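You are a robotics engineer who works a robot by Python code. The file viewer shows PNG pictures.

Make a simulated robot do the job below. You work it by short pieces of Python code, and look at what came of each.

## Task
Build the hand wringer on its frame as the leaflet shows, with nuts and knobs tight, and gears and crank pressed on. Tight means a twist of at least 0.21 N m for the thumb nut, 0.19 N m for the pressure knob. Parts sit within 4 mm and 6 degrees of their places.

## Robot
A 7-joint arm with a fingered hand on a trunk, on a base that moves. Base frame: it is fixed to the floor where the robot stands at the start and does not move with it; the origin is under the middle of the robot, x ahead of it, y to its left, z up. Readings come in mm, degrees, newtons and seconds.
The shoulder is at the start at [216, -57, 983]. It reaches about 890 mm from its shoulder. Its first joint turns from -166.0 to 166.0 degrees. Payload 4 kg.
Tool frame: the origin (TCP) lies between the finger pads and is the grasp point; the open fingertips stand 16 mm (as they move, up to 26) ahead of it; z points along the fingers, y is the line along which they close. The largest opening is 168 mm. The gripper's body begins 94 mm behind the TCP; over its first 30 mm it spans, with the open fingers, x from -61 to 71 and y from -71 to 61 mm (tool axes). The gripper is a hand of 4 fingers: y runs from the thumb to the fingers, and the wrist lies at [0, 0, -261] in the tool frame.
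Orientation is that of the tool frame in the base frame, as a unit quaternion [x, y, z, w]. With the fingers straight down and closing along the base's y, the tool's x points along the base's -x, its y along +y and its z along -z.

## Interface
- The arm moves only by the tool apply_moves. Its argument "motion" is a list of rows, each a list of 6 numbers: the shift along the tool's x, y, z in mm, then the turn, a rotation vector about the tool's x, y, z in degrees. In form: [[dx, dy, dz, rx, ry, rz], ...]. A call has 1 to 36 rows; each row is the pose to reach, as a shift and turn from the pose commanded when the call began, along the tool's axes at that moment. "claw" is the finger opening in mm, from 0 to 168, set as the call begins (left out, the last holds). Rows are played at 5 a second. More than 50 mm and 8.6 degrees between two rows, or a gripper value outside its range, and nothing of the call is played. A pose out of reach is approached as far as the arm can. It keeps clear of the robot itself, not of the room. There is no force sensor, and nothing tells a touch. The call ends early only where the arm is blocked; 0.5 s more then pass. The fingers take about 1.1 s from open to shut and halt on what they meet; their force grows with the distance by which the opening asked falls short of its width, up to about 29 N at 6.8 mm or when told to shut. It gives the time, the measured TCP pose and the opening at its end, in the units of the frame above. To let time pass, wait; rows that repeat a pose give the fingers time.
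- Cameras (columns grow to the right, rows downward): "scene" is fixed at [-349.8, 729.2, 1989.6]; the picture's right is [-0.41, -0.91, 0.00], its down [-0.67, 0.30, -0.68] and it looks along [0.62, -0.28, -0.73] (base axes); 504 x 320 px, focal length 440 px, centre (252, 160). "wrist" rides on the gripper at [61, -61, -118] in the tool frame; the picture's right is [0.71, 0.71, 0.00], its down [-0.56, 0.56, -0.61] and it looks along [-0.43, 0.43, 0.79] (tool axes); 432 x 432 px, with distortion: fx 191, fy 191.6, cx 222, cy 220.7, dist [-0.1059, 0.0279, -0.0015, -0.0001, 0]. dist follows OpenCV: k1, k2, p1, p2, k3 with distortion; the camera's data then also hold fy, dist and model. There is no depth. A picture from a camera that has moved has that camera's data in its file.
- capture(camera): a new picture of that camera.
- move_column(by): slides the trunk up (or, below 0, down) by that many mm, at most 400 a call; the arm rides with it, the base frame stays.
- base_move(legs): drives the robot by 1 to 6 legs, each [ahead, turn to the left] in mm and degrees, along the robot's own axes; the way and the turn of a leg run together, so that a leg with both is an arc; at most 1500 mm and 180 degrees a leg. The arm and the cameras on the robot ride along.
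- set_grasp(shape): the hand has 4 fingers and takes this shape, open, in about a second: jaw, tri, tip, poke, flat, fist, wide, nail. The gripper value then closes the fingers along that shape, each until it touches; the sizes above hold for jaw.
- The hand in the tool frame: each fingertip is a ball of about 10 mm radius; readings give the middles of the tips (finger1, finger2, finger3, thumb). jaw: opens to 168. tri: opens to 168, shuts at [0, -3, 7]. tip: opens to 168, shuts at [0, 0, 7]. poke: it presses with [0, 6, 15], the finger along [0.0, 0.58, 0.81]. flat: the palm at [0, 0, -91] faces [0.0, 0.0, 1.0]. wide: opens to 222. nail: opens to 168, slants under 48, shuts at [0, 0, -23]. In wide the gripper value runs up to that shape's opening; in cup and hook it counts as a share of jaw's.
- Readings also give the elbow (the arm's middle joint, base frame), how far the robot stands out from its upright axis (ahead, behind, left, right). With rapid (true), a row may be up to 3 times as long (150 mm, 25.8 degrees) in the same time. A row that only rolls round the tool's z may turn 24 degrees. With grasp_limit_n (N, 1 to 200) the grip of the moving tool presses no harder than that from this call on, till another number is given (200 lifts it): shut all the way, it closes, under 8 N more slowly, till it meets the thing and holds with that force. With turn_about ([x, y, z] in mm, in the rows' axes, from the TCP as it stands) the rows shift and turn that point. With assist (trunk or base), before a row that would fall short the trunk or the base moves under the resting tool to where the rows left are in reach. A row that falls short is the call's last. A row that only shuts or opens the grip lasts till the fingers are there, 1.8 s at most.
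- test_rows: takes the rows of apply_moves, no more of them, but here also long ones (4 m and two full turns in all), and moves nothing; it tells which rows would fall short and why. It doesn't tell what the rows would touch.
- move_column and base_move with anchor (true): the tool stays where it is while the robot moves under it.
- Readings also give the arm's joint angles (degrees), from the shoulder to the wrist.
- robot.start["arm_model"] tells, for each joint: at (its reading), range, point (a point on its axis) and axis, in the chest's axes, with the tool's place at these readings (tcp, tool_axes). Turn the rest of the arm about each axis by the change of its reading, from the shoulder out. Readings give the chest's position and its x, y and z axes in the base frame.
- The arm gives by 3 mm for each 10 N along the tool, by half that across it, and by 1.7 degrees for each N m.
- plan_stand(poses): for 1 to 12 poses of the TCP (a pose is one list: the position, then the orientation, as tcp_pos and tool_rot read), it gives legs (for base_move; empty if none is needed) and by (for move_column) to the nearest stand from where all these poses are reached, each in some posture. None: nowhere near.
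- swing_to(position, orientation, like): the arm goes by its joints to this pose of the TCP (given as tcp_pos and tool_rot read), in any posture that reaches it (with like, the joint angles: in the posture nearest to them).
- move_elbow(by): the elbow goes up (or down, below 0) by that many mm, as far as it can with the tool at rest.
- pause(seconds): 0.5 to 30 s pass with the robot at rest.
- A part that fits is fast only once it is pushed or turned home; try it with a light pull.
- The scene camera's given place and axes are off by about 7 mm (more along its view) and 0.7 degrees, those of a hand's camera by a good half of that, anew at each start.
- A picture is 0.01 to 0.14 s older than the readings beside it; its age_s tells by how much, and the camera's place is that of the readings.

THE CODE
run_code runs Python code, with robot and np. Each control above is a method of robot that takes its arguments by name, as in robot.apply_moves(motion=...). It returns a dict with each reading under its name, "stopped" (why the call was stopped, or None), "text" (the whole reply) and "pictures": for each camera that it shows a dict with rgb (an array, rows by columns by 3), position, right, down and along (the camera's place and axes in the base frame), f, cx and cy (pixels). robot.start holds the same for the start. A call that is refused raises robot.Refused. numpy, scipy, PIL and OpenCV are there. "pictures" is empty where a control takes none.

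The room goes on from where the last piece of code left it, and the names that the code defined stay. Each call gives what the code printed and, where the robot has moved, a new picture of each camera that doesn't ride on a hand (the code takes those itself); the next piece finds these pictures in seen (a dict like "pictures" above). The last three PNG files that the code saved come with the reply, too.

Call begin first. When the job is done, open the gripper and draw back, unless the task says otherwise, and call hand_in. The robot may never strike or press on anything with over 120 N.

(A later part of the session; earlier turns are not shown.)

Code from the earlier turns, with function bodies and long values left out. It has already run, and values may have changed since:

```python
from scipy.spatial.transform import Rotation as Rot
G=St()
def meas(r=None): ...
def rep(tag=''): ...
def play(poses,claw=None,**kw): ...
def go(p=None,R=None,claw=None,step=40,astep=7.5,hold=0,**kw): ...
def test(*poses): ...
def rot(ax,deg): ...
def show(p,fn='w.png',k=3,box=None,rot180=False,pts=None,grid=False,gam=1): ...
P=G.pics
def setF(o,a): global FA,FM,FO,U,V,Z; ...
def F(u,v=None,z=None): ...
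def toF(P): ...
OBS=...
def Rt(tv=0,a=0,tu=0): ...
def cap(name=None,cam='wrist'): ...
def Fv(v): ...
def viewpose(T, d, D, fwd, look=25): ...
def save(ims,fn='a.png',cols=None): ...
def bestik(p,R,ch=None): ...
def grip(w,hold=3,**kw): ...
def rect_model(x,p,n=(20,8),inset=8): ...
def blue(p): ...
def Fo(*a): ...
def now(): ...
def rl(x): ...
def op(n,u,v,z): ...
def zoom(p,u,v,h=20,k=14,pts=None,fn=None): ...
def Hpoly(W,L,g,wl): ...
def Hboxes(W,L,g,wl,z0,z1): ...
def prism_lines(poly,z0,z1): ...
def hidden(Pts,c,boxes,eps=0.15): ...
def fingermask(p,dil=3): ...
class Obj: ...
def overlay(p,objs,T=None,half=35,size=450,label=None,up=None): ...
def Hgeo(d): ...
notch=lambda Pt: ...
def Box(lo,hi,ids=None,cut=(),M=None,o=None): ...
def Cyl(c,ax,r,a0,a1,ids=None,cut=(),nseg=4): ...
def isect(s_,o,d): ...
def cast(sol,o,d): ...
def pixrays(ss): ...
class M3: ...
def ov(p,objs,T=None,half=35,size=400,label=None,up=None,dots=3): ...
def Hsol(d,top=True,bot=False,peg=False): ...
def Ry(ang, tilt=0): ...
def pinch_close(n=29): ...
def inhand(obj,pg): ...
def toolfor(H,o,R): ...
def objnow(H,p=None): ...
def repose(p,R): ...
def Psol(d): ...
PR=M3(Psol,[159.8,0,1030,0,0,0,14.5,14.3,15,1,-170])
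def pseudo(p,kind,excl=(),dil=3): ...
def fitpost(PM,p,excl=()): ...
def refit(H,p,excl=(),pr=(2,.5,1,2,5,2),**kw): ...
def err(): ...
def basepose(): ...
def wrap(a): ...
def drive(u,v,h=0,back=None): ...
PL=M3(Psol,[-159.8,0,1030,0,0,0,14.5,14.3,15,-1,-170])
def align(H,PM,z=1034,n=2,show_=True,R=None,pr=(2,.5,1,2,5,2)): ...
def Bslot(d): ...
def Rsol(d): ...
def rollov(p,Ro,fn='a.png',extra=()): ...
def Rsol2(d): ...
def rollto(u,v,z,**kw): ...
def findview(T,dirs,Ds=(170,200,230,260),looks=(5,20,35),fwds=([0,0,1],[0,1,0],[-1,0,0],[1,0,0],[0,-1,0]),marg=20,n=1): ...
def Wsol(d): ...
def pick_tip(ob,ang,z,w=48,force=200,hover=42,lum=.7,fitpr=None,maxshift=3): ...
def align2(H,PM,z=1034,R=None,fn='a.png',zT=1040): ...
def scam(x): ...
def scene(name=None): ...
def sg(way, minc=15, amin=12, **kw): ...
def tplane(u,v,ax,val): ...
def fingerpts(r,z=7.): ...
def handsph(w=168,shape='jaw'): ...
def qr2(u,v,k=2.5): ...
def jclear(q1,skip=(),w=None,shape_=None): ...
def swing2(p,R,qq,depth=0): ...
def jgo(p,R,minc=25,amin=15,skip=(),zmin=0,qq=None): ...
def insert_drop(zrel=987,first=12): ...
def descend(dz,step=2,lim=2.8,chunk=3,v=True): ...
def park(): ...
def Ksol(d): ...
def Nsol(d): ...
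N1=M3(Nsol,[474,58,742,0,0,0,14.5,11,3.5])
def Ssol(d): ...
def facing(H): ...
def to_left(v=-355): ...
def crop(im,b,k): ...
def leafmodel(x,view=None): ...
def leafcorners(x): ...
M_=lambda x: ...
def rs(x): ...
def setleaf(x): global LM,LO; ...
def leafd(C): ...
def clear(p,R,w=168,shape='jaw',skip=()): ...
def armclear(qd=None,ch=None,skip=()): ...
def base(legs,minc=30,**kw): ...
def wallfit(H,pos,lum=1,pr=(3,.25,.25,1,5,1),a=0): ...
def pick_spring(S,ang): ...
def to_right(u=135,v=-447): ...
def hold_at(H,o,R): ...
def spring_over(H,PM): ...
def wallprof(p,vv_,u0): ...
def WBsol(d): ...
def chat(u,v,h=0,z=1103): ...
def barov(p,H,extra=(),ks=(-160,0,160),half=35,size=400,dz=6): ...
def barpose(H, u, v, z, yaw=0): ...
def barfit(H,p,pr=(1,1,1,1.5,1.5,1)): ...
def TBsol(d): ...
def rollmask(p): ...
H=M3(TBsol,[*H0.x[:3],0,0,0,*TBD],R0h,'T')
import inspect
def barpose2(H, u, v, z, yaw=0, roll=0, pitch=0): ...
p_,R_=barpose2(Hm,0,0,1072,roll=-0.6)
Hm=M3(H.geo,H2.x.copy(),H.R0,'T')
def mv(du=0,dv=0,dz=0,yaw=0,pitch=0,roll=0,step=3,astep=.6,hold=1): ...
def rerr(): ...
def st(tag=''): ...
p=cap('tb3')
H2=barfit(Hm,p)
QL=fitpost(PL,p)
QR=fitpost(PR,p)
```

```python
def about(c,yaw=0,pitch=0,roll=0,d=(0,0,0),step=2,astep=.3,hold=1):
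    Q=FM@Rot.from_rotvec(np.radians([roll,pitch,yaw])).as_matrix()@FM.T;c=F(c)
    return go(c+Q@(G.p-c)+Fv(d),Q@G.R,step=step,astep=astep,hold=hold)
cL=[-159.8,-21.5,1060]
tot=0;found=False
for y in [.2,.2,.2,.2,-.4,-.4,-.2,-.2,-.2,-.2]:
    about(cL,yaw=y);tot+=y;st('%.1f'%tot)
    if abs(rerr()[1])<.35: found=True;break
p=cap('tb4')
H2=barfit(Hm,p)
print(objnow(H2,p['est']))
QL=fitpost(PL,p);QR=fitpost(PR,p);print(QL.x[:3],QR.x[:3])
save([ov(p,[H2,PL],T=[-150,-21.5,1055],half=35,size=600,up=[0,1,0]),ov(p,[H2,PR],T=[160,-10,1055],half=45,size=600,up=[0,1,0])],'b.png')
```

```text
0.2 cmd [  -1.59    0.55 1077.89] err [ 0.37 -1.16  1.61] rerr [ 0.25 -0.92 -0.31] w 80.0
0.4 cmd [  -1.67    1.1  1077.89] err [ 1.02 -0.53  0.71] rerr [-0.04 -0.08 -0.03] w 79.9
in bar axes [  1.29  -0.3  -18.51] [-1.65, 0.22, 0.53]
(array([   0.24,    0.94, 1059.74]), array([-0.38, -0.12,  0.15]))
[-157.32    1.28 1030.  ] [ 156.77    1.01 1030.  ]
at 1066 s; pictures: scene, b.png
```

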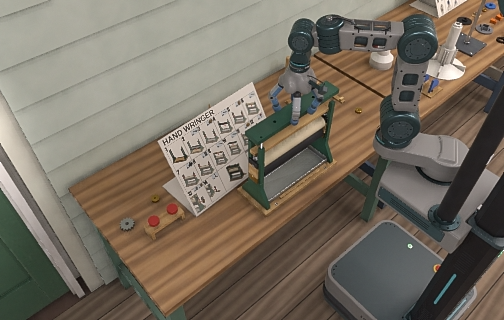

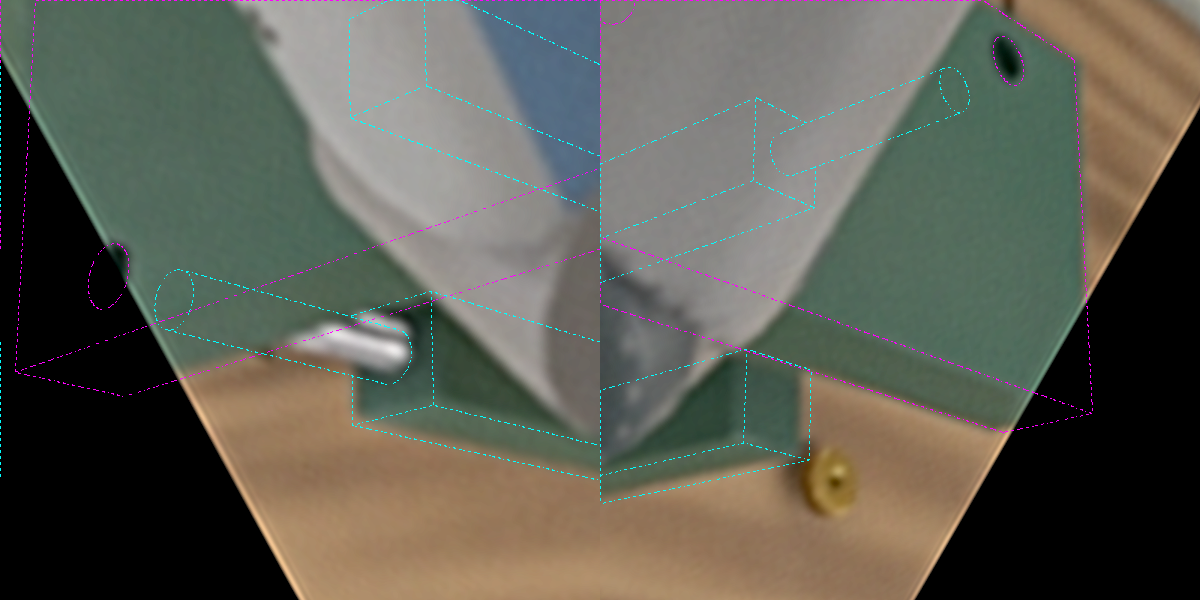

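```python
for i in range(18):
    mv(dz=-2.5 if toF(G.p)[2]>1052 else -1.5);st()
    if err()[2]>3.2 or np.abs(rerr()[:2]).max()>.9 or toF(G.p)[2]<1041: break
p=cap('tb5');show(p,'a.png',k=2.2)
H2=barfit(Hm,p)
print(objnow(H2,p['est']))
save([ov(p,[H2,PL],T=[-150,-21.5,1045],half=35,size=600,up=[0,1,0]),ov(p,[H2,PR],T=[160,0,1045],half=45,size=600,up=[0,1,0])],'b.png')
```

```text
cmd [  -1.67    1.1  1075.39] err [ 0.14 -0.67  2.01] rerr [-0.02  0.17  0.08] w 79.9
 cmd [  -1.67    1.1  1072.89] err [ 0.42 -0.45  2.61] rerr [-0.11  0.23  0.08] w 79.9
 cmd [  -1.67    1.1  1070.39] err [-0.11  0.87  1.51] rerr [-0.11  0.23  0.08] w 79.9
 cmd [  -1.67    1.1  1067.89] err [ 0.83 -0.47  1.61] rerr [-0.11  0.23  0.08] w 79.9
 cmd [  -1.67    1.1  1065.39] err [ 1.25 -0.81  0.51] rerr [-0.37  0.25  0.08] w 79.9
 cmd [  -1.67    1.1  1062.89] err [ 0.52 -0.48  1.81] rerr [-0.23  0.03  0.08] w 79.9
 cmd [  -1.67    1.1  1060.39] err [1.7  0.31 2.81] rerr [-0.23  0.03  0.08] w 79.9
 cmd [  -1.67    1.1  1057.89] err [ 0.72 -1.17  1.51] rerr [-0.23  0.03  0.08] w 79.9
 cmd [  -1.67    1.1  1055.39] err [ 1.05 -0.43  2.41] rerr [-0.02  0.17  0.08] w 79.9
 cmd [  -1.67    1.1  1052.89] err [-0.3  -0.75  3.21] rerr [-0.11  0.23  0.08] w 79.9
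in bar axes [  1.36  -0.68 -18.22] [0.19, 0.46, 0.68]
(array([  -0.43,    0.43, 1036.27]), array([1.4 , 0.35, 0.39]))
at 1075 s; pictures: scene, a.png, b.png
```

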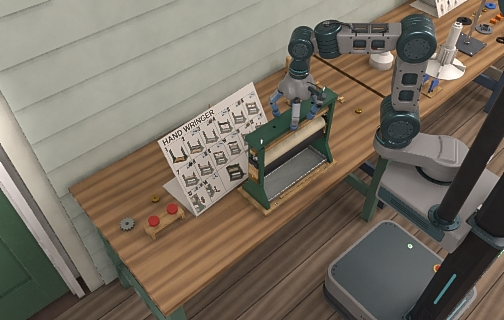

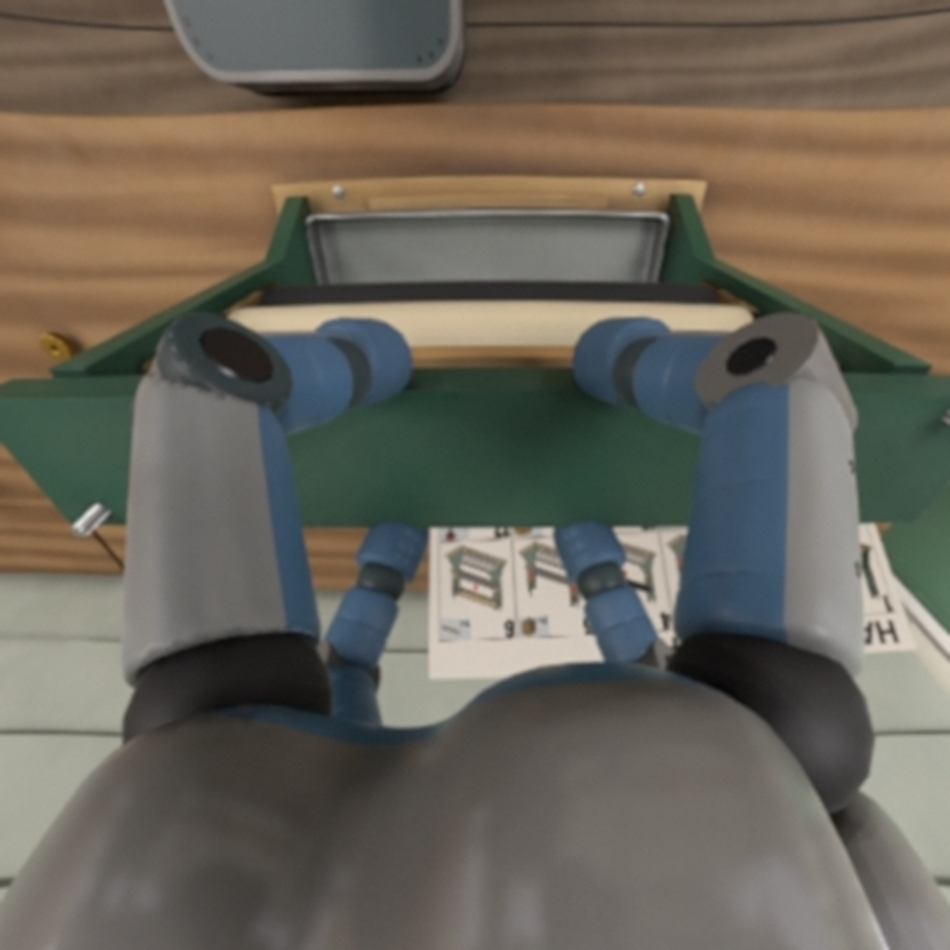

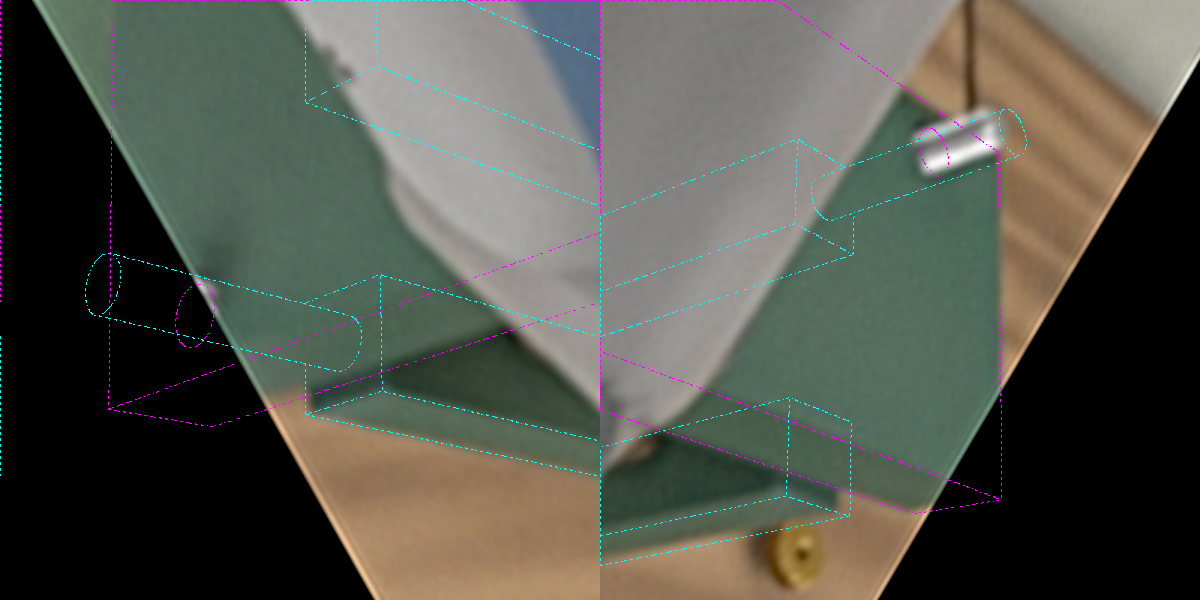

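```python
for i in range(7):
    mv(dz=-1.7);st()
    if err()[2]>4.2 or np.abs(rerr()[:2]).max()>.9: break
p=cap('tb6')
H2=barfit(Hm,p)
print(objnow(H2,p['est']))
save([ov(p,[H2,PL],T=[-150,-21.5,1045],half=35,size=600,up=[0,1,0]),ov(p,[H2,PR],T=[160,0,1045],half=45,size=600,up=[0,1,0])],'b.png')
```

```text
cmd [  -1.67    1.1  1051.19] err [0.57 0.03 2.11] rerr [-0.11  0.23  0.19] w 79.9
 cmd [  -1.67    1.1  1049.49] err [-0.18 -0.68  1.61] rerr [-0.11  0.23  0.19] w 79.9
 cmd [  -1.67    1.1  1047.79] err [-0.4  -0.72  3.31] rerr [-0.21  0.29  0.08] w 79.9
 cmd [  -1.67    1.1  1046.09] err [-0.49 -0.69  4.61] rerr [-0.43  0.15  0.08] w 80.0
in bar axes [  1.15  -0.78 -17.86] [-0.51, 0.41, 0.57]
(array([  -0.97,   -0.11, 1032.84]), array([0.35, 0.29, 0.29]))
at 1079 s; pictures: scene, b.png
```

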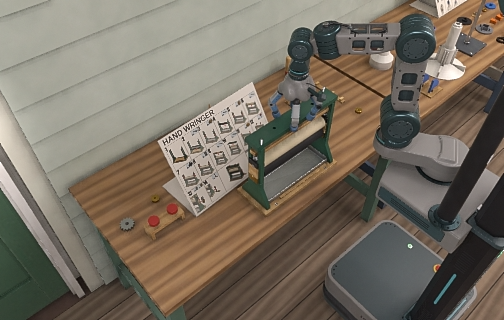

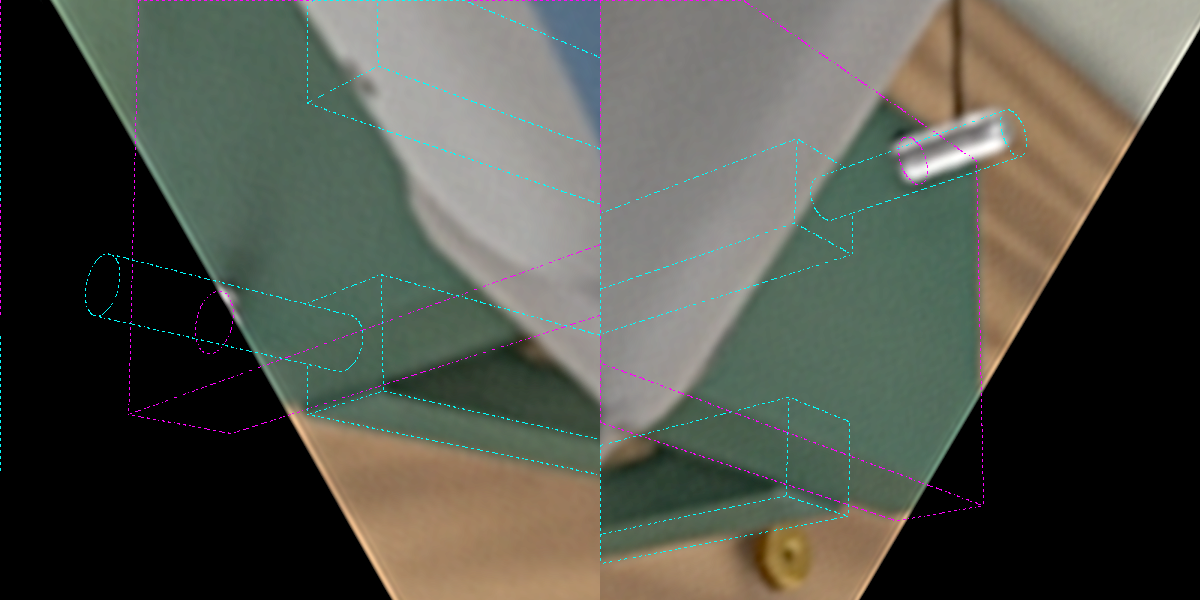

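```python
mv(dz=1.5);grip(92,hold=3);grip(110,hold=3);st()
go(G.p+Z*30,step=8);go(F(0,0,1130),Rt(0),step=20,hold=1)
OBS['topbar']=([-178,-30,1029],[178,30,1047])
p=cap('tb7');show(p,'a.png',k=2.2)
TB=M3(H.geo,[0,0,1030,0,0,0,*H.x[6:]])
d=dict(p);d['mask']=fingermask(p)
save([ov(p,[TB,PL],T=[-150,-21.5,1045],half=45,size=600,up=[0,1,0]),ov(p,[TB,PR],T=[160,0,1045],half=45,size=600,up=[0,1,0])],'b.png')
```

```text
cmd [  -1.67    1.1  1047.59] err [ 1.69 -2.1   2.71] rerr [0.02 0.01 0.08] w 107.2
at 1085 s; pictures: scene, a.png, b.png
```

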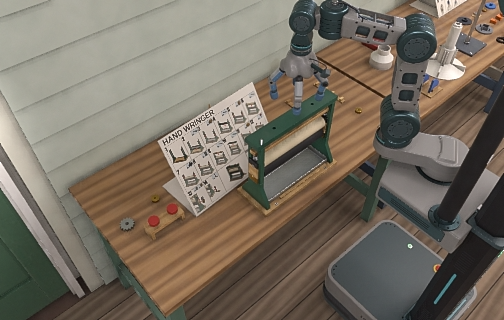

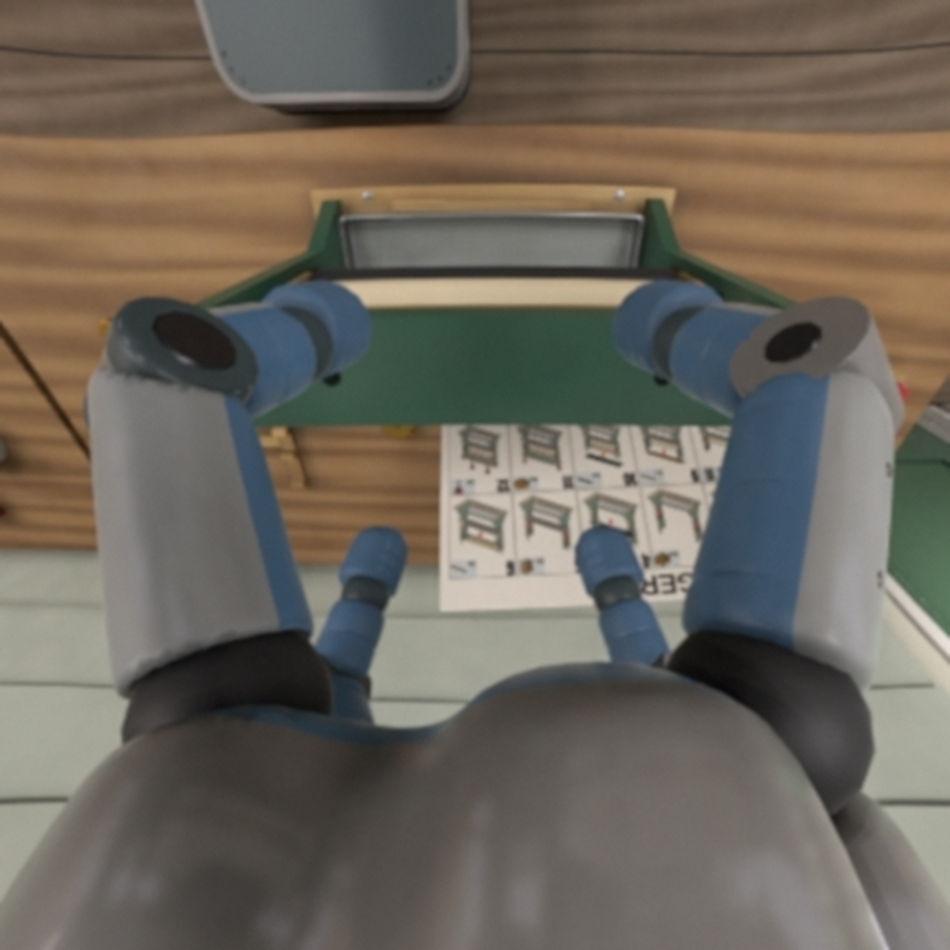

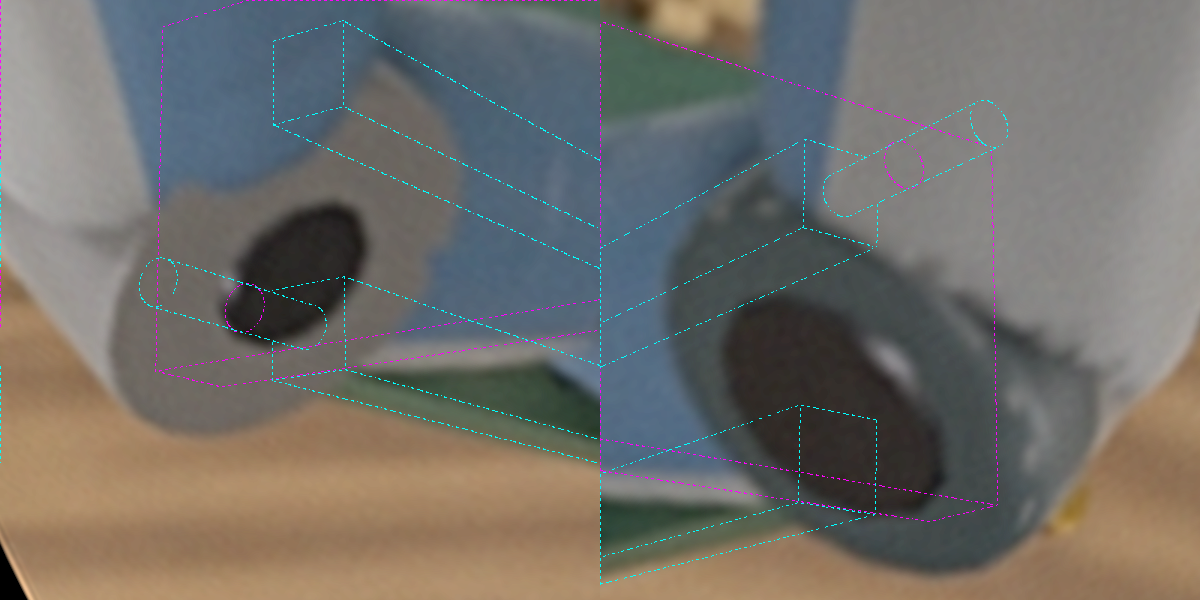

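```python
grip(168,hold=4)
ims=[]
for T,nm in (([160,0,1035],'tbR'),([-160,0,1035],'tbL')):
    p_,R_=viewpose(T,[0.0,0.75,-0.66],175,[0,0.6,1],look=14)
    print(toF(p_),clear(p_,R_),bestik(p_,R_))
    if jgo(p_,R_,minc=20):
        p=cap(nm);ims.append(ov(p,[TB,PR if T[0]>0 else PL],T=T,half=50,size=600))
if ims: save(ims,'b.png');show(p,'a.png',k=2)
```

```text
[ 159.05    3.08 1103.39] (12.0, 'topbar') (array([-35.36,  13.64, -48.79, 142.86,  18.85,  51.52, -42.68]), np.float64(0.00023435719223077853))
JGO BLOCKED (12.0, 'topbar') (151, 'topbar') 1103 [-35.36  13.64 -48.79 142.86  18.85  51.52 -42.68]
[-160.95    3.08 1103.39] (12.0, 'topbar') (array([-74.53,  11.02,   7.73,  98.56,  46.25,  45.72, -24.11]), np.float64(0.0003743092974844393))
JGO BLOCKED (11.1, 'topbar') (151, 'topbar') 1098 [-74.53  11.02   7.73  98.56  46.25  45.72 -24.11]
at 1087 s; pictures: scene
```

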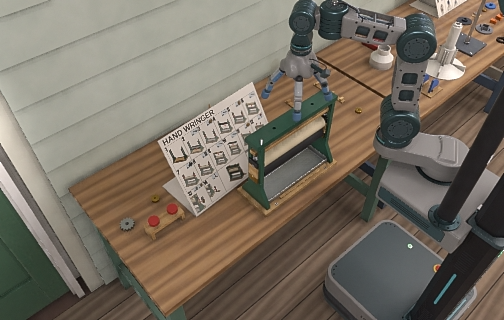

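```python
ims=[]
for T,nm in (([160,0,1035],'tbR'),([-160,0,1035],'tbL')):
    p_,R_=viewpose(T,[0.0,0.75,-0.66],205,[0,0.6,1],look=14)
    print(toF(p_),clear(p_,R_),bestik(p_,R_))
    if jgo(p_,R_,minc=20):
        p=cap(nm);ims.append(ov(p,[TB,PR if T[0]>0 else PL],T=T,half=50,size=600))
if ims: save(ims,'b.png');show(p,'a.png',k=2)
```

```text
[ 159.05  -19.44 1123.2 ] (42.0, 'topbar') (array([-39.78,  19.51, -52.53, 140.19,  20.44,  57.55, -46.42]), np.float64(0.00031648165536849815))
jgo [ 159.05  -19.44 1123.2 ] J [-39.3  19.2 -52.3 140.   20.   57.7 -46. ] err [ 1.64  0.35 -0.6 ] (42.0, 'topbar') (151, 'topbar') None
[-160.95  -19.44 1123.2 ] (42.0, 'topbar') (array([-78.78,  13.11,   6.17,  96.48,  50.92,  48.53, -27.62]), np.float64(0.00044977462828144185))
jgo [-160.95  -19.44 1123.2 ] J [-77.8  11.5   6.2  96.3  51.6  48.8 -27.8] err [ 0.24 -0.42 -0.3 ] (27.3, 'studL') (164, 'postR') None
at 1091 s; pictures: scene, b.png, a.png
```

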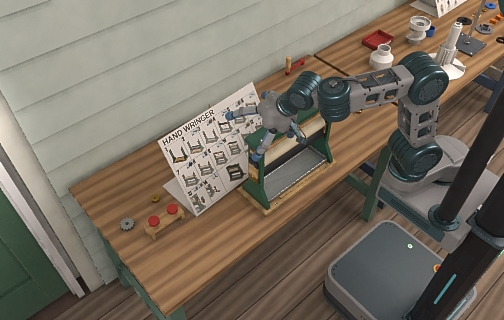

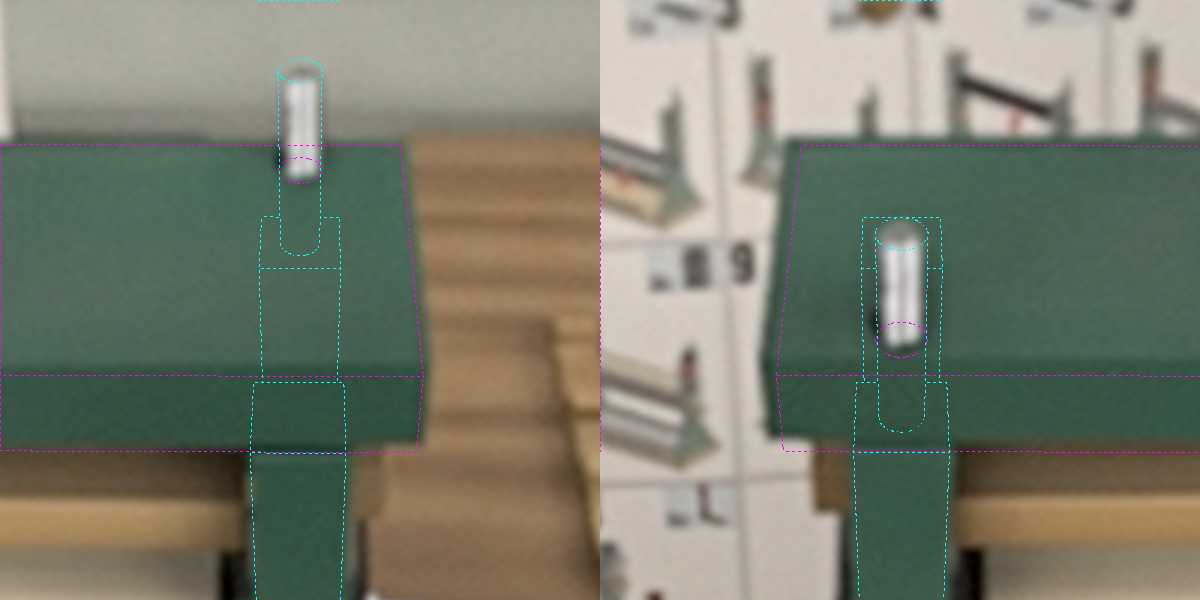

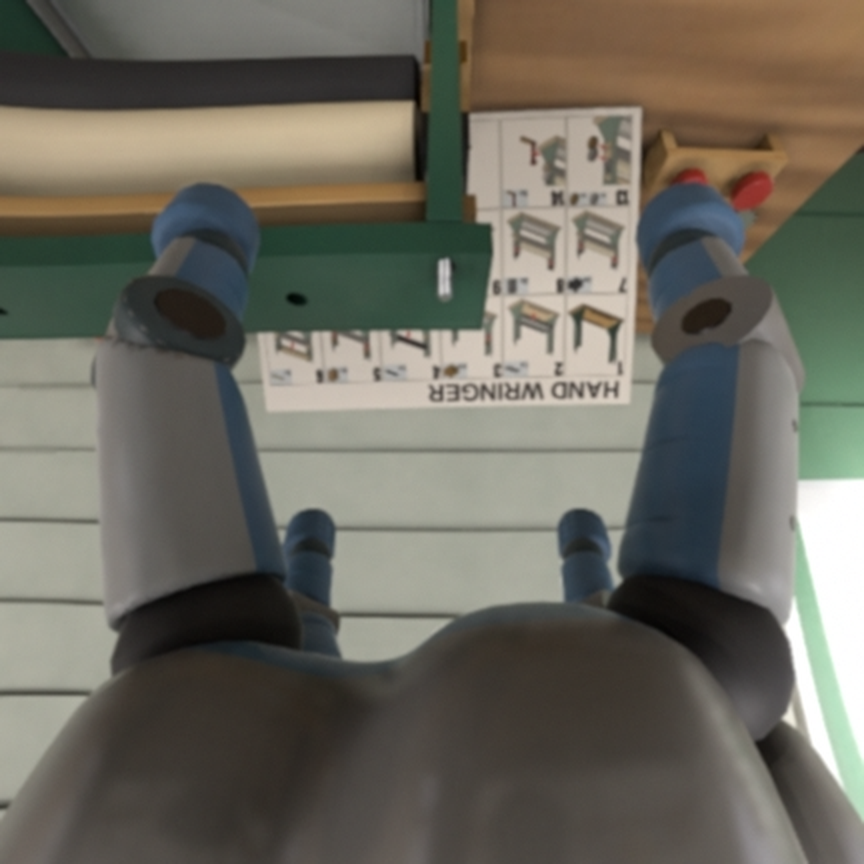

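```python
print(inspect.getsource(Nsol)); print(N1.x)
import types
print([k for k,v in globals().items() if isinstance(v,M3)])
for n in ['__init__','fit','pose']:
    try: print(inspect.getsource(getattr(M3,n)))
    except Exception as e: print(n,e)
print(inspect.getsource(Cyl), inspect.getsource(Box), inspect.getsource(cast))
jgo(F(230,-30,1130),Rt(0))
T=[474.5,59.6,748]
p_,R_=viewpose(T,[0.0,0.62,-0.78],185,[0,0.8,.6],look=14)
print(toF(p_),clear(p_,R_),bestik(p_,R_))
```

```text
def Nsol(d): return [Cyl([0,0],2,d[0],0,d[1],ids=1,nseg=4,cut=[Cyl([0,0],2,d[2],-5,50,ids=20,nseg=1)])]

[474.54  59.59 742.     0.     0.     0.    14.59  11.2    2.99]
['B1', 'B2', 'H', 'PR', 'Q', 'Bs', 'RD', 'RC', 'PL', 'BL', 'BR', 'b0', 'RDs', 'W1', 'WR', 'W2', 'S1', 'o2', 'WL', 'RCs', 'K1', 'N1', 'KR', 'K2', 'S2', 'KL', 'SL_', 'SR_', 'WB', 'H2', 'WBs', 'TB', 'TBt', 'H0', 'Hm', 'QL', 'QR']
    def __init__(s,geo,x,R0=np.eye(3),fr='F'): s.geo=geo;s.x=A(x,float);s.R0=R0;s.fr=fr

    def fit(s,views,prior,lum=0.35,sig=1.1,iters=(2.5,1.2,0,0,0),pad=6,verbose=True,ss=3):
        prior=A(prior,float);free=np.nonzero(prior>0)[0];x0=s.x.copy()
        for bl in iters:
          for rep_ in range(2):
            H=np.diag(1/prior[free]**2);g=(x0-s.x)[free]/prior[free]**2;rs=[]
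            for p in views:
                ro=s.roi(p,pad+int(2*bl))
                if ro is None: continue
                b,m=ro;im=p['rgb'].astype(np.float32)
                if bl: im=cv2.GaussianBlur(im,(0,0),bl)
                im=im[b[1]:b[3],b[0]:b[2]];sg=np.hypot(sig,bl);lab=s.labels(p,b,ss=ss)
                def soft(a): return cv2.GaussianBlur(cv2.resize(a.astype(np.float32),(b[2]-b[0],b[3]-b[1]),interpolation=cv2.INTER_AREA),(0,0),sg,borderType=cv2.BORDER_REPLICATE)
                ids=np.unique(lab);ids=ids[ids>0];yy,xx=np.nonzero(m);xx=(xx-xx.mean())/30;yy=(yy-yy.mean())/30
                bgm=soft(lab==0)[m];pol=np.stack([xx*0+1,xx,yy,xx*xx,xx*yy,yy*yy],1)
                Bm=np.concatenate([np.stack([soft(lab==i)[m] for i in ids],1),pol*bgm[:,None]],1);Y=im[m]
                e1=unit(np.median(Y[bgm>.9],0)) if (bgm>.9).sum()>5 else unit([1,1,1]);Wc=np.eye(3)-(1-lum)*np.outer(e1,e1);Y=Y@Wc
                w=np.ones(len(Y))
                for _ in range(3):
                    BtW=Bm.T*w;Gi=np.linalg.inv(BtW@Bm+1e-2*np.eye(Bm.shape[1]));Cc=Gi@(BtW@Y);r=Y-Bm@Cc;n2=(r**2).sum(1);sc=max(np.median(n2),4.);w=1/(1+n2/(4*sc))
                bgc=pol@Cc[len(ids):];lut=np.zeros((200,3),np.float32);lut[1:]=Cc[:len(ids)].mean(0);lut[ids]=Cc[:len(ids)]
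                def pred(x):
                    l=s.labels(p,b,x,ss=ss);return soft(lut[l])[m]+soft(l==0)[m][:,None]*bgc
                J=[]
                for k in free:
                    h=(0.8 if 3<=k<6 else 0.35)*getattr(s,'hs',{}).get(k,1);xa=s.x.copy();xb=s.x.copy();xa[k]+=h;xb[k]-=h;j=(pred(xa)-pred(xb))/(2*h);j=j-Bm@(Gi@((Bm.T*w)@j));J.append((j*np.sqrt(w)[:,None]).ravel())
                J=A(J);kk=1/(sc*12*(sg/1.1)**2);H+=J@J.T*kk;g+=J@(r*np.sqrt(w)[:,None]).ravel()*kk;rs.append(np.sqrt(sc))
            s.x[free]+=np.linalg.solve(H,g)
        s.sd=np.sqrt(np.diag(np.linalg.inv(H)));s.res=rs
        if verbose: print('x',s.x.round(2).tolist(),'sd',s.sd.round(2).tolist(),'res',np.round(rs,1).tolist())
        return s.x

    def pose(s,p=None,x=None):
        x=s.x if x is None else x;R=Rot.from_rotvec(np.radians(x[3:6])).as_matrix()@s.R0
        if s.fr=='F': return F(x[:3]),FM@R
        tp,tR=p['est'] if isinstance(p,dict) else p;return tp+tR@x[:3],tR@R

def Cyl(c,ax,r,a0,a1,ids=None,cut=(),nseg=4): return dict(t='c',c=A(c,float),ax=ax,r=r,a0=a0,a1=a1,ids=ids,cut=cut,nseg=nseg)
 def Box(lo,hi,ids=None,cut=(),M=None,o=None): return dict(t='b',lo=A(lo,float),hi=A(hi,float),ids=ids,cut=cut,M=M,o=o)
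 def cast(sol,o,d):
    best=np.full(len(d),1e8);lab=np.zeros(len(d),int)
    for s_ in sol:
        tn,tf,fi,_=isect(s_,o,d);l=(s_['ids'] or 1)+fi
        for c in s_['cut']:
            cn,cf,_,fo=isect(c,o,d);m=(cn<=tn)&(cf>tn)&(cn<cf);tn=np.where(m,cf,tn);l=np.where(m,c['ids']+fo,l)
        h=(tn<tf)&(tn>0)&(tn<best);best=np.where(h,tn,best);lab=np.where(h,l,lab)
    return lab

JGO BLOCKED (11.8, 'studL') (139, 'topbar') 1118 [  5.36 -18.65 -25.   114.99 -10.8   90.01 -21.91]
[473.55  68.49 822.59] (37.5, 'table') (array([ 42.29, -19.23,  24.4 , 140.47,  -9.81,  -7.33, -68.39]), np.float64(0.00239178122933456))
at 1091 s; pictures: none, as the robot has not moved
```

```python
print(sg([(G.p+Z*25-V*20,G.R)],minc=20))
print(jgo(F(200,-60,1150),Rt(10),minc=25))
print(jgo(F(440,0,960),Rt(10),minc=25))
T=[474.5,59.6,748]
vs=[]
for d,fw in (([0.0,0.55,-0.83],[0,0.8,.6]),):
    p_,R_=viewpose(T,d,185,fw,look=14)
    print(toF(p_),clear(p_,R_),bestik(p_,R_))
    if jgo(p_,R_,minc=20):
        p=cap('n1a');vs.append(p);show(p,'a.png',k=2)
        save([ov(p,[],T=T,half=25,size=600),ov(p,[N1],T=T,half=25,size=600)],'b.png')
```

```text
True
jgo [ 200.  -60. 1150.] J [-23.1  23.  -40.2 120.9  -7.2  89.1 -39. ] err [ 1.    0.12 -0.2 ] (49.2, 'studL') (142, 'topbar') None
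True
jgo [440.  -0. 960.] J [ 40.1 -24.1 -10.8 139.3  -4.2  41.9 -59. ] err [ 0.02  0.31 -0.5 ] (43.1, 'topbar') (140, 'topbar') None
True
[473.55  74.89 821.55] (41.5, 'table') (array([ 34.  ,  -8.75,  24.72, 136.37,  -8.5 ,   1.25, -69.75]), np.float64(0.0011867882147028352))
jgo [473.55  74.89 821.55] J [ 36.1 -12.3  24.7 136.   -8.2   1.4 -68.5] err [ 0.12 -0.32 -0.55] (41.5, 'table') (205, 'table') None
at 1098 s; pictures: scene, a.png, b.png
```

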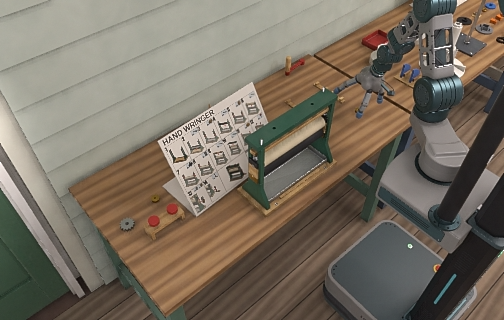

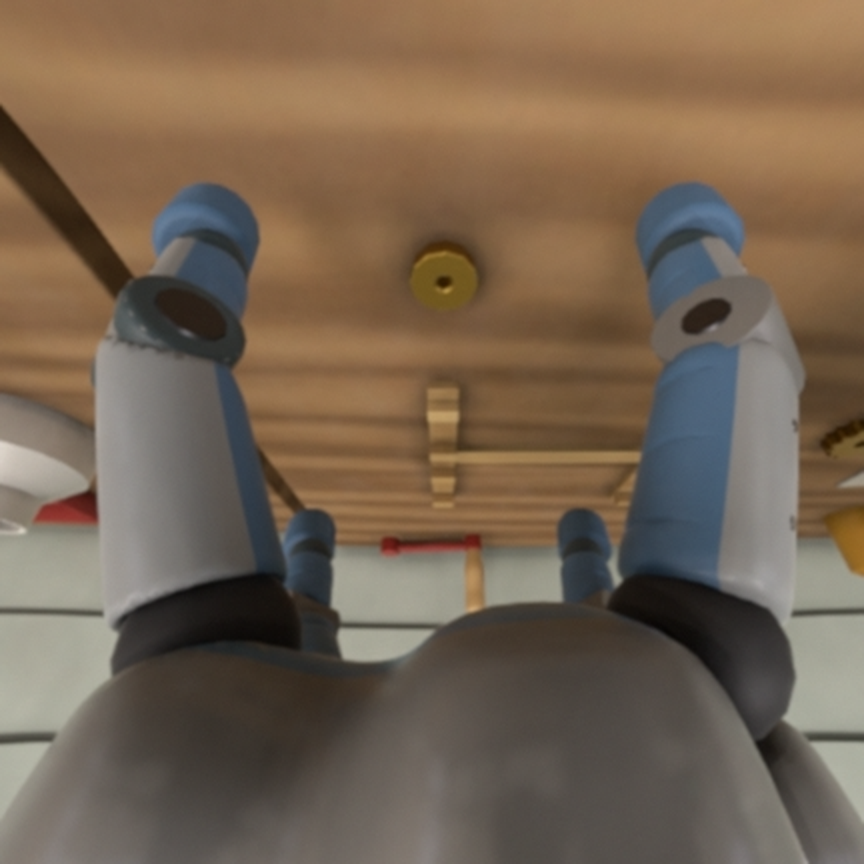

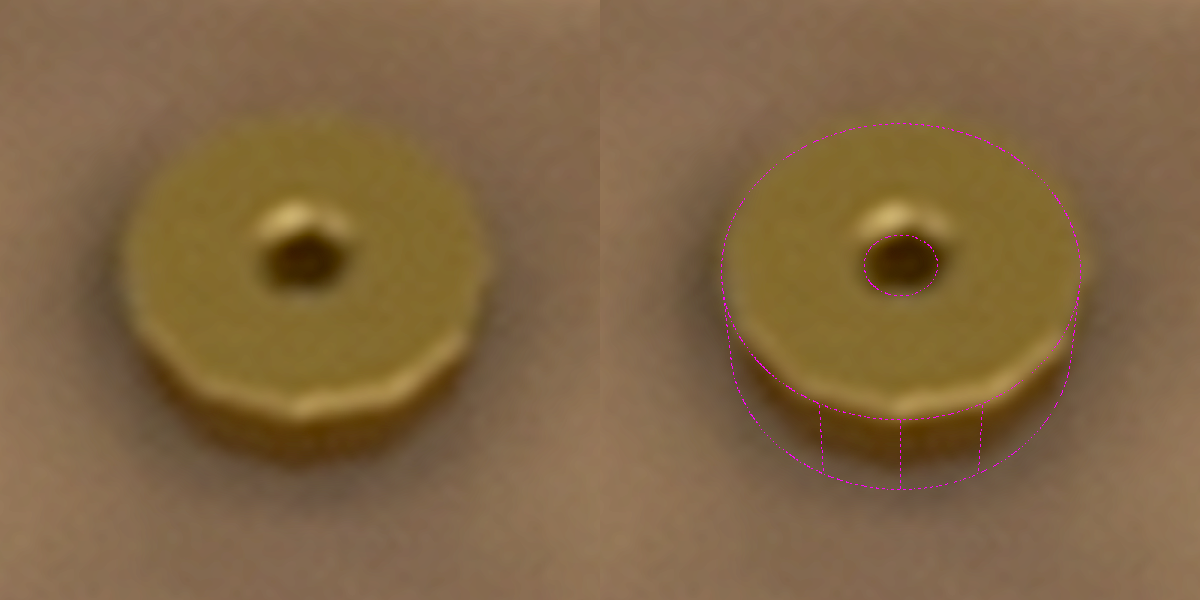

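```python
def Poly(n,rf,z0,z1,ang=0,ids=1,cut=()):
    return None
def Nsol2(d): return [Cyl([0,0],2,d[0],-d[1],0,ids=1,nseg=4,cut=[Cyl([0,0],2,d[2],-50,50,ids=20,nseg=1)])]
NR=M3(Nsol2,[474.5,59.6,753.5,0,0,0,14.8,8.5,3.2])
print(sg([(F(474.5,59.6,860),Rt(0))],minc=20))
go(F(474.5,59.6,800),claw=62,step=20,hold=2);rep()
p=cap('n1b');show(p,'a.png',k=2)
NR.fit([p,P['n1a']],[3,3,3,0,0,0,1,3,.5],lum=.7,iters=(1.2,0,0))
save([ov(q,[NR],T=T,half=25,size=500) for q in (p,P['n1a'])],'b.png');print(G.last['fingertips'])
```

```text
True
 t=1100.9 tcp [ 732.6 -250.8  800.2] err [-1.25 -0.96  0.2 ] rerr [ 0.   -0.    0.08] w 73.9 stop None J [ 31.  -11.4  33.2 120.4   0.1  26.4 -65.6]
x [474.77, 62.36, 749.35, 0.0, 0.0, 0.0, 15.31, 7.32, 3.2] sd [0.06, 0.37, 0.6, 0.1, 0.33, 0.11] res [3.4, 2.5]
[[51.1, 0.1, 6.5], [-0.4, 48.2, 6.7], [-49.2, -0.3, 7.4], [-0.2, -45.0, 7.4]]
at 1101 s; pictures: scene, a.png, b.png
```

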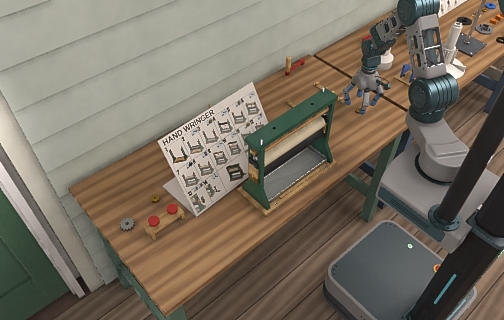

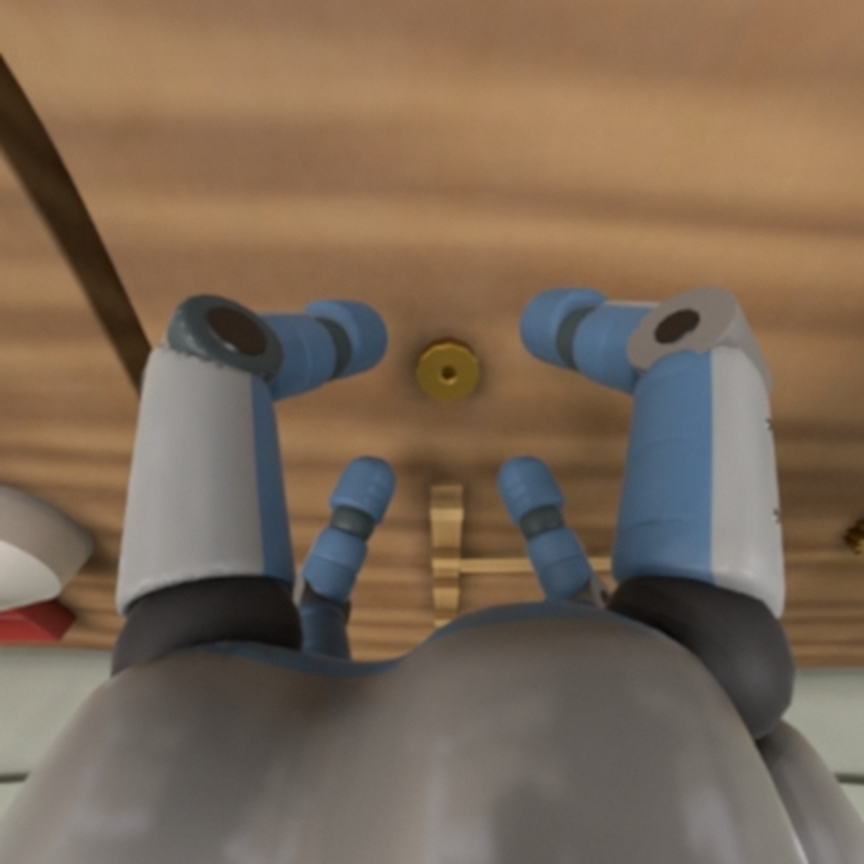

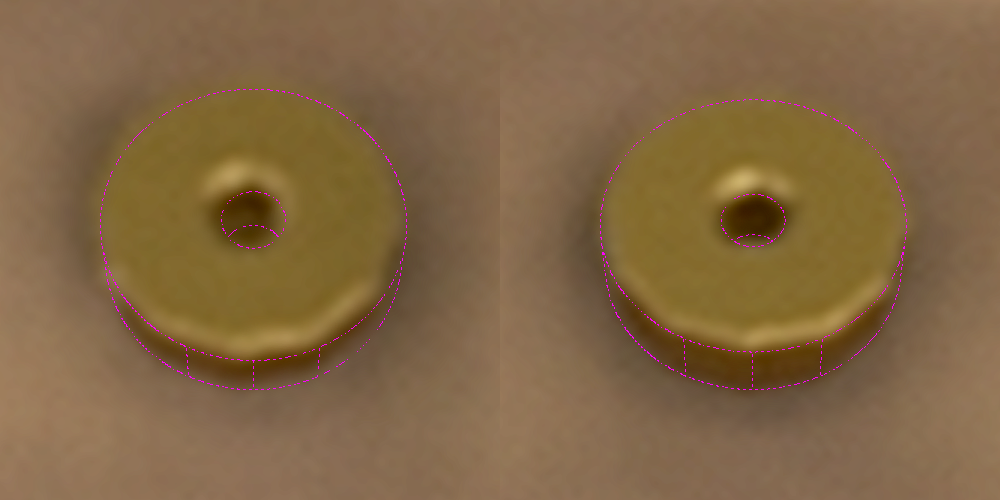

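```python
def roll(a,p=None,claw=None,hold=1,**kw):
    # pure roll about the tool's z; a>0 = clockwise seen from above (J7 rises)
    n=max(1,int(np.ceil(abs(a)/22)));ps=[(G.p,G.R@rot([0,0,1],a*(i+1)/n)) for i in range(n)];ps+=[ps[-1]]*hold
    return play(ps,claw,**kw)
roll(-90);rep();cap('n1c')
roll(180);rep();cap('n1d')
roll(90);rep();cap('n1e')
vs=[P[k] for k in ('n1a','n1b','n1c','n1d','n1e')]
NR.fit(vs,[3,3,3,0,0,0,1,3,.5],lum=.7,iters=(1.2,0,0))
save([ov(q,[NR],T=T,half=25,size=400) for q in vs],'b.png',cols=3)
```

```text
t=1102.6 tcp [ 734.9 -249.6  799.9] err [ 1.05  0.24 -0.1 ] rerr [-0.1  -0.06  0.26] w 60.8 stop None J [  42.6  -28.7   34.8  116.9    0.2   28.2 -150.3]
 t=1105.0 tcp [ 733.7 -250.8  800.4] err [-0.15 -0.96  0.4 ] rerr [ 0. -0.  0.] w 60.8 stop None J [ 17.7   8.5  33.2 120.3   0.1  26.5  17.9]
 t=1106.3 tcp [ 734.  -249.7  799.8] err [ 0.15  0.14 -0.2 ] rerr [ 0.25  0.06 -0.39] w 60.8 stop None J [  5.1  27.   34.8 117.   -0.3  28.3 102.3]
x [474.58, 59.72, 753.28, 0.0, 0.0, 0.0, 14.77, 7.82, 3.14] sd [0.05, 0.06, 0.12, 0.05, 0.31, 0.09] res [2.6, 3.6, 5.7, 7.6, 7.5]
at 1106 s; pictures: scene, b.png
```

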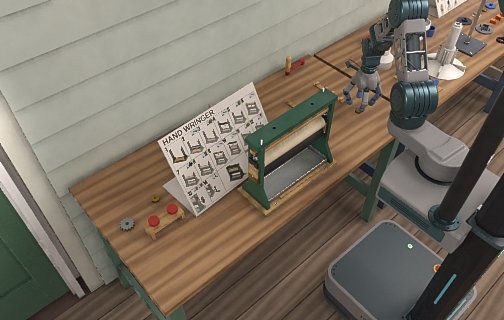

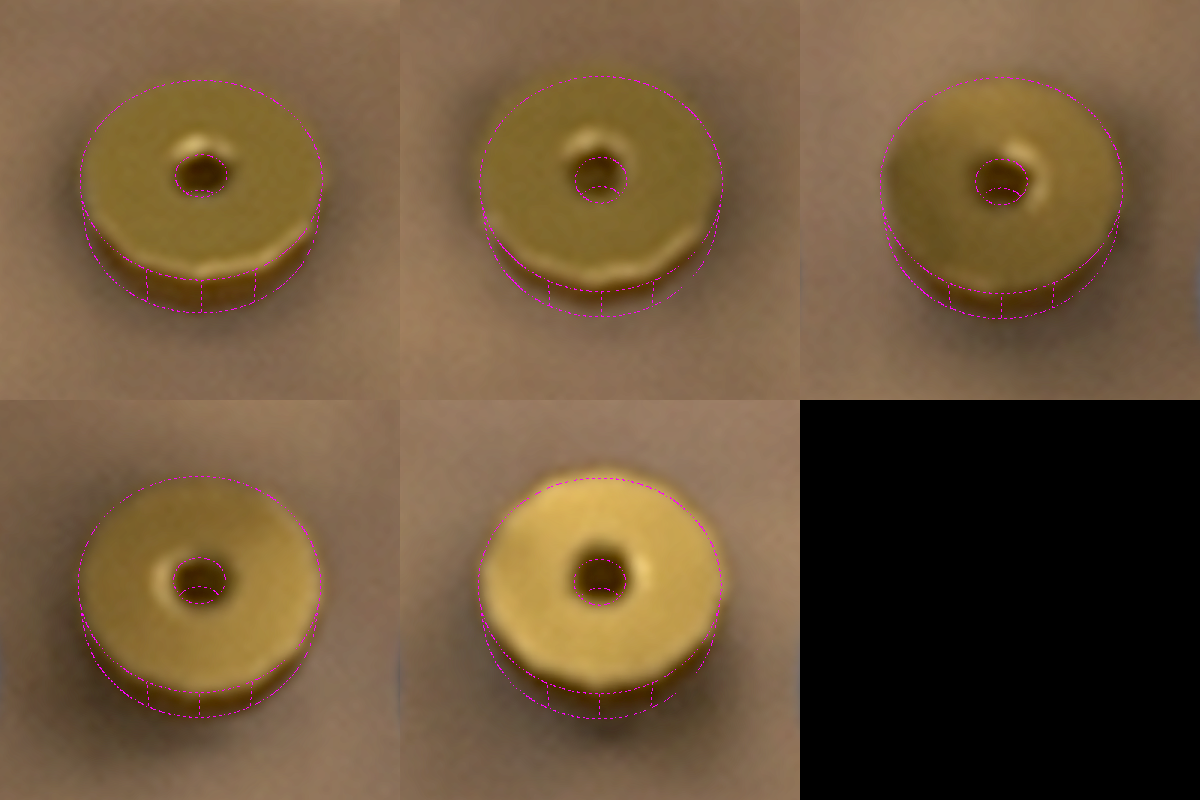

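```python
roll(-90);go(F(474.6,59.7,775),Rt(0),claw=44,step=12,hold=2);rep()
go(F(474.6,59.7,761),step=5,hold=2);st();p=cap('n1f')
N2=M3(Nsol2,NR.x.copy());d=dict(p);d['mask']=fingermask(p);N2.fit([d],[2,2,0,0,0,0,0,0,0],lum=.7,iters=(1,0))
show(p,'a.png',k=2);save([ov(p,[NR],T=T,half=35,size=600)],'b.png');print(G.last['fingertips'])
```

```text
t=1110.8 tcp [ 733.2 -249.7  774.7] err [-0.78  0.2  -0.3 ] rerr [-0.17 -0.19 -0.14] w 44.4 stop None J [ 29.1  -8.9  38.  119.4   0.2  22.4 -66.1]
 cmd [474.6  59.7 761. ] err [ 1.16  0.71 -0.8 ] rerr [ 0.04 -0.16 -0.14] w 44.4
x [475.33, 60.53, 753.28, 0.0, 0.0, 0.0, 14.77, 7.82, 3.14] sd [0.09, 0.1] res [3.7]
[[30.4, -0.6, 5.5], [0.1, 30.7, 7.2], [-30.5, -0.3, 6.9], [0.1, -32.1, 6.4]]
at 1112 s; pictures: scene, a.png, b.png
```

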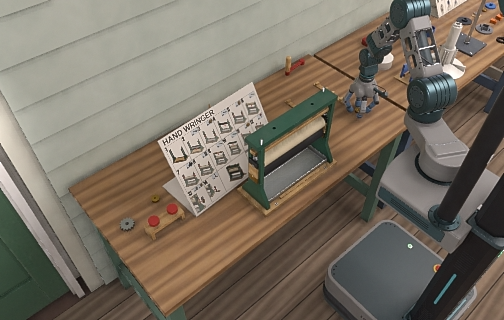

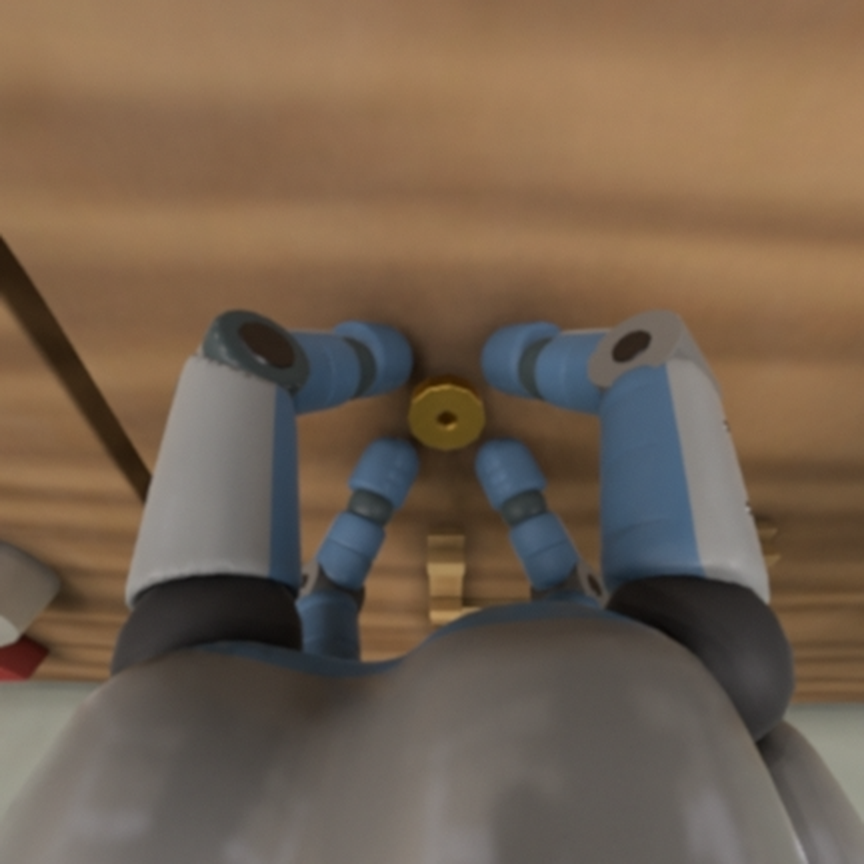

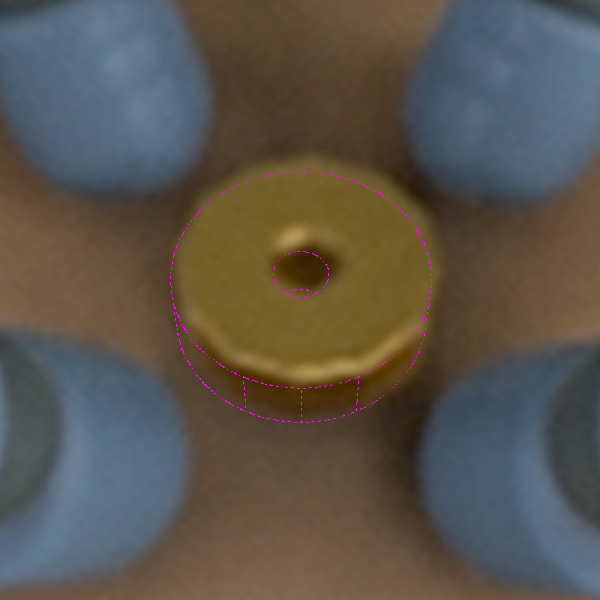

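```python
go(F(474.7,59.7,758.6),step=2,hold=2);st()
grip(0,hold=5,grasp_limit_n=14);st();print(G.last['fingertips']);pg=cap('pg')
go(G.p+Z*16,step=5,hold=1);go(G.p+Z*40,step=15,hold=1);st();print(G.last['fingertips'])
p=cap('lift');show(p,'a.png',k=2)
NR.x[2]=754.2
HN=inhand(NR,pg);print(HN.x);HN.x[:2]=0
HN.R0=np.diag([1.,-1,-1])
d=dict(p);d['mask']=fingermask(p,1)
HN.fit([d],[1.5,1.5,.7,3,3,0,0,0,0],lum=.7,iters=(1,0,0))
save([ov(q,[HN],T=toF(HN.pose(q)[0]),half=30,size=500) for q in (pg,p)],'b.png')
```

```text
cmd [474.7  59.7 758.6] err [1.25 0.97 0.4 ] rerr [ 0.14 -0.22 -0.28] w 44.4
 cmd [474.7  59.7 758.6] err [1.15 1.   0.2 ] rerr [ 0.14 -0.22 -0.14] w 23.9
[[21.3, 0.9, 6.7], [0.0, 20.1, 5.9], [-20.6, 0.3, 6.2], [0.1, -20.2, 5.6]]
 cmd [474.7  59.7 814.6] err [-1.77  1.7  -1.7 ] rerr [ 0.14 -0.22 -0.14] w 23.9
[[21.3, 0.9, 6.7], [0.0, 20.1, 5.9], [-20.6, 0.3, 6.2], [0.1, -20.2, 5.6]]
[ 0.84  0.16  4.5   0.    0.    0.   14.77  7.82  3.14]
x [0.68, 0.2, 4.94, 1.18, -0.93, 0.0, 14.77, 7.82, 3.14] sd [0.29, 0.3, 0.59, 1.37, 0.92] res [5.2]
at 1117 s; pictures: scene, a.png, b.png
```

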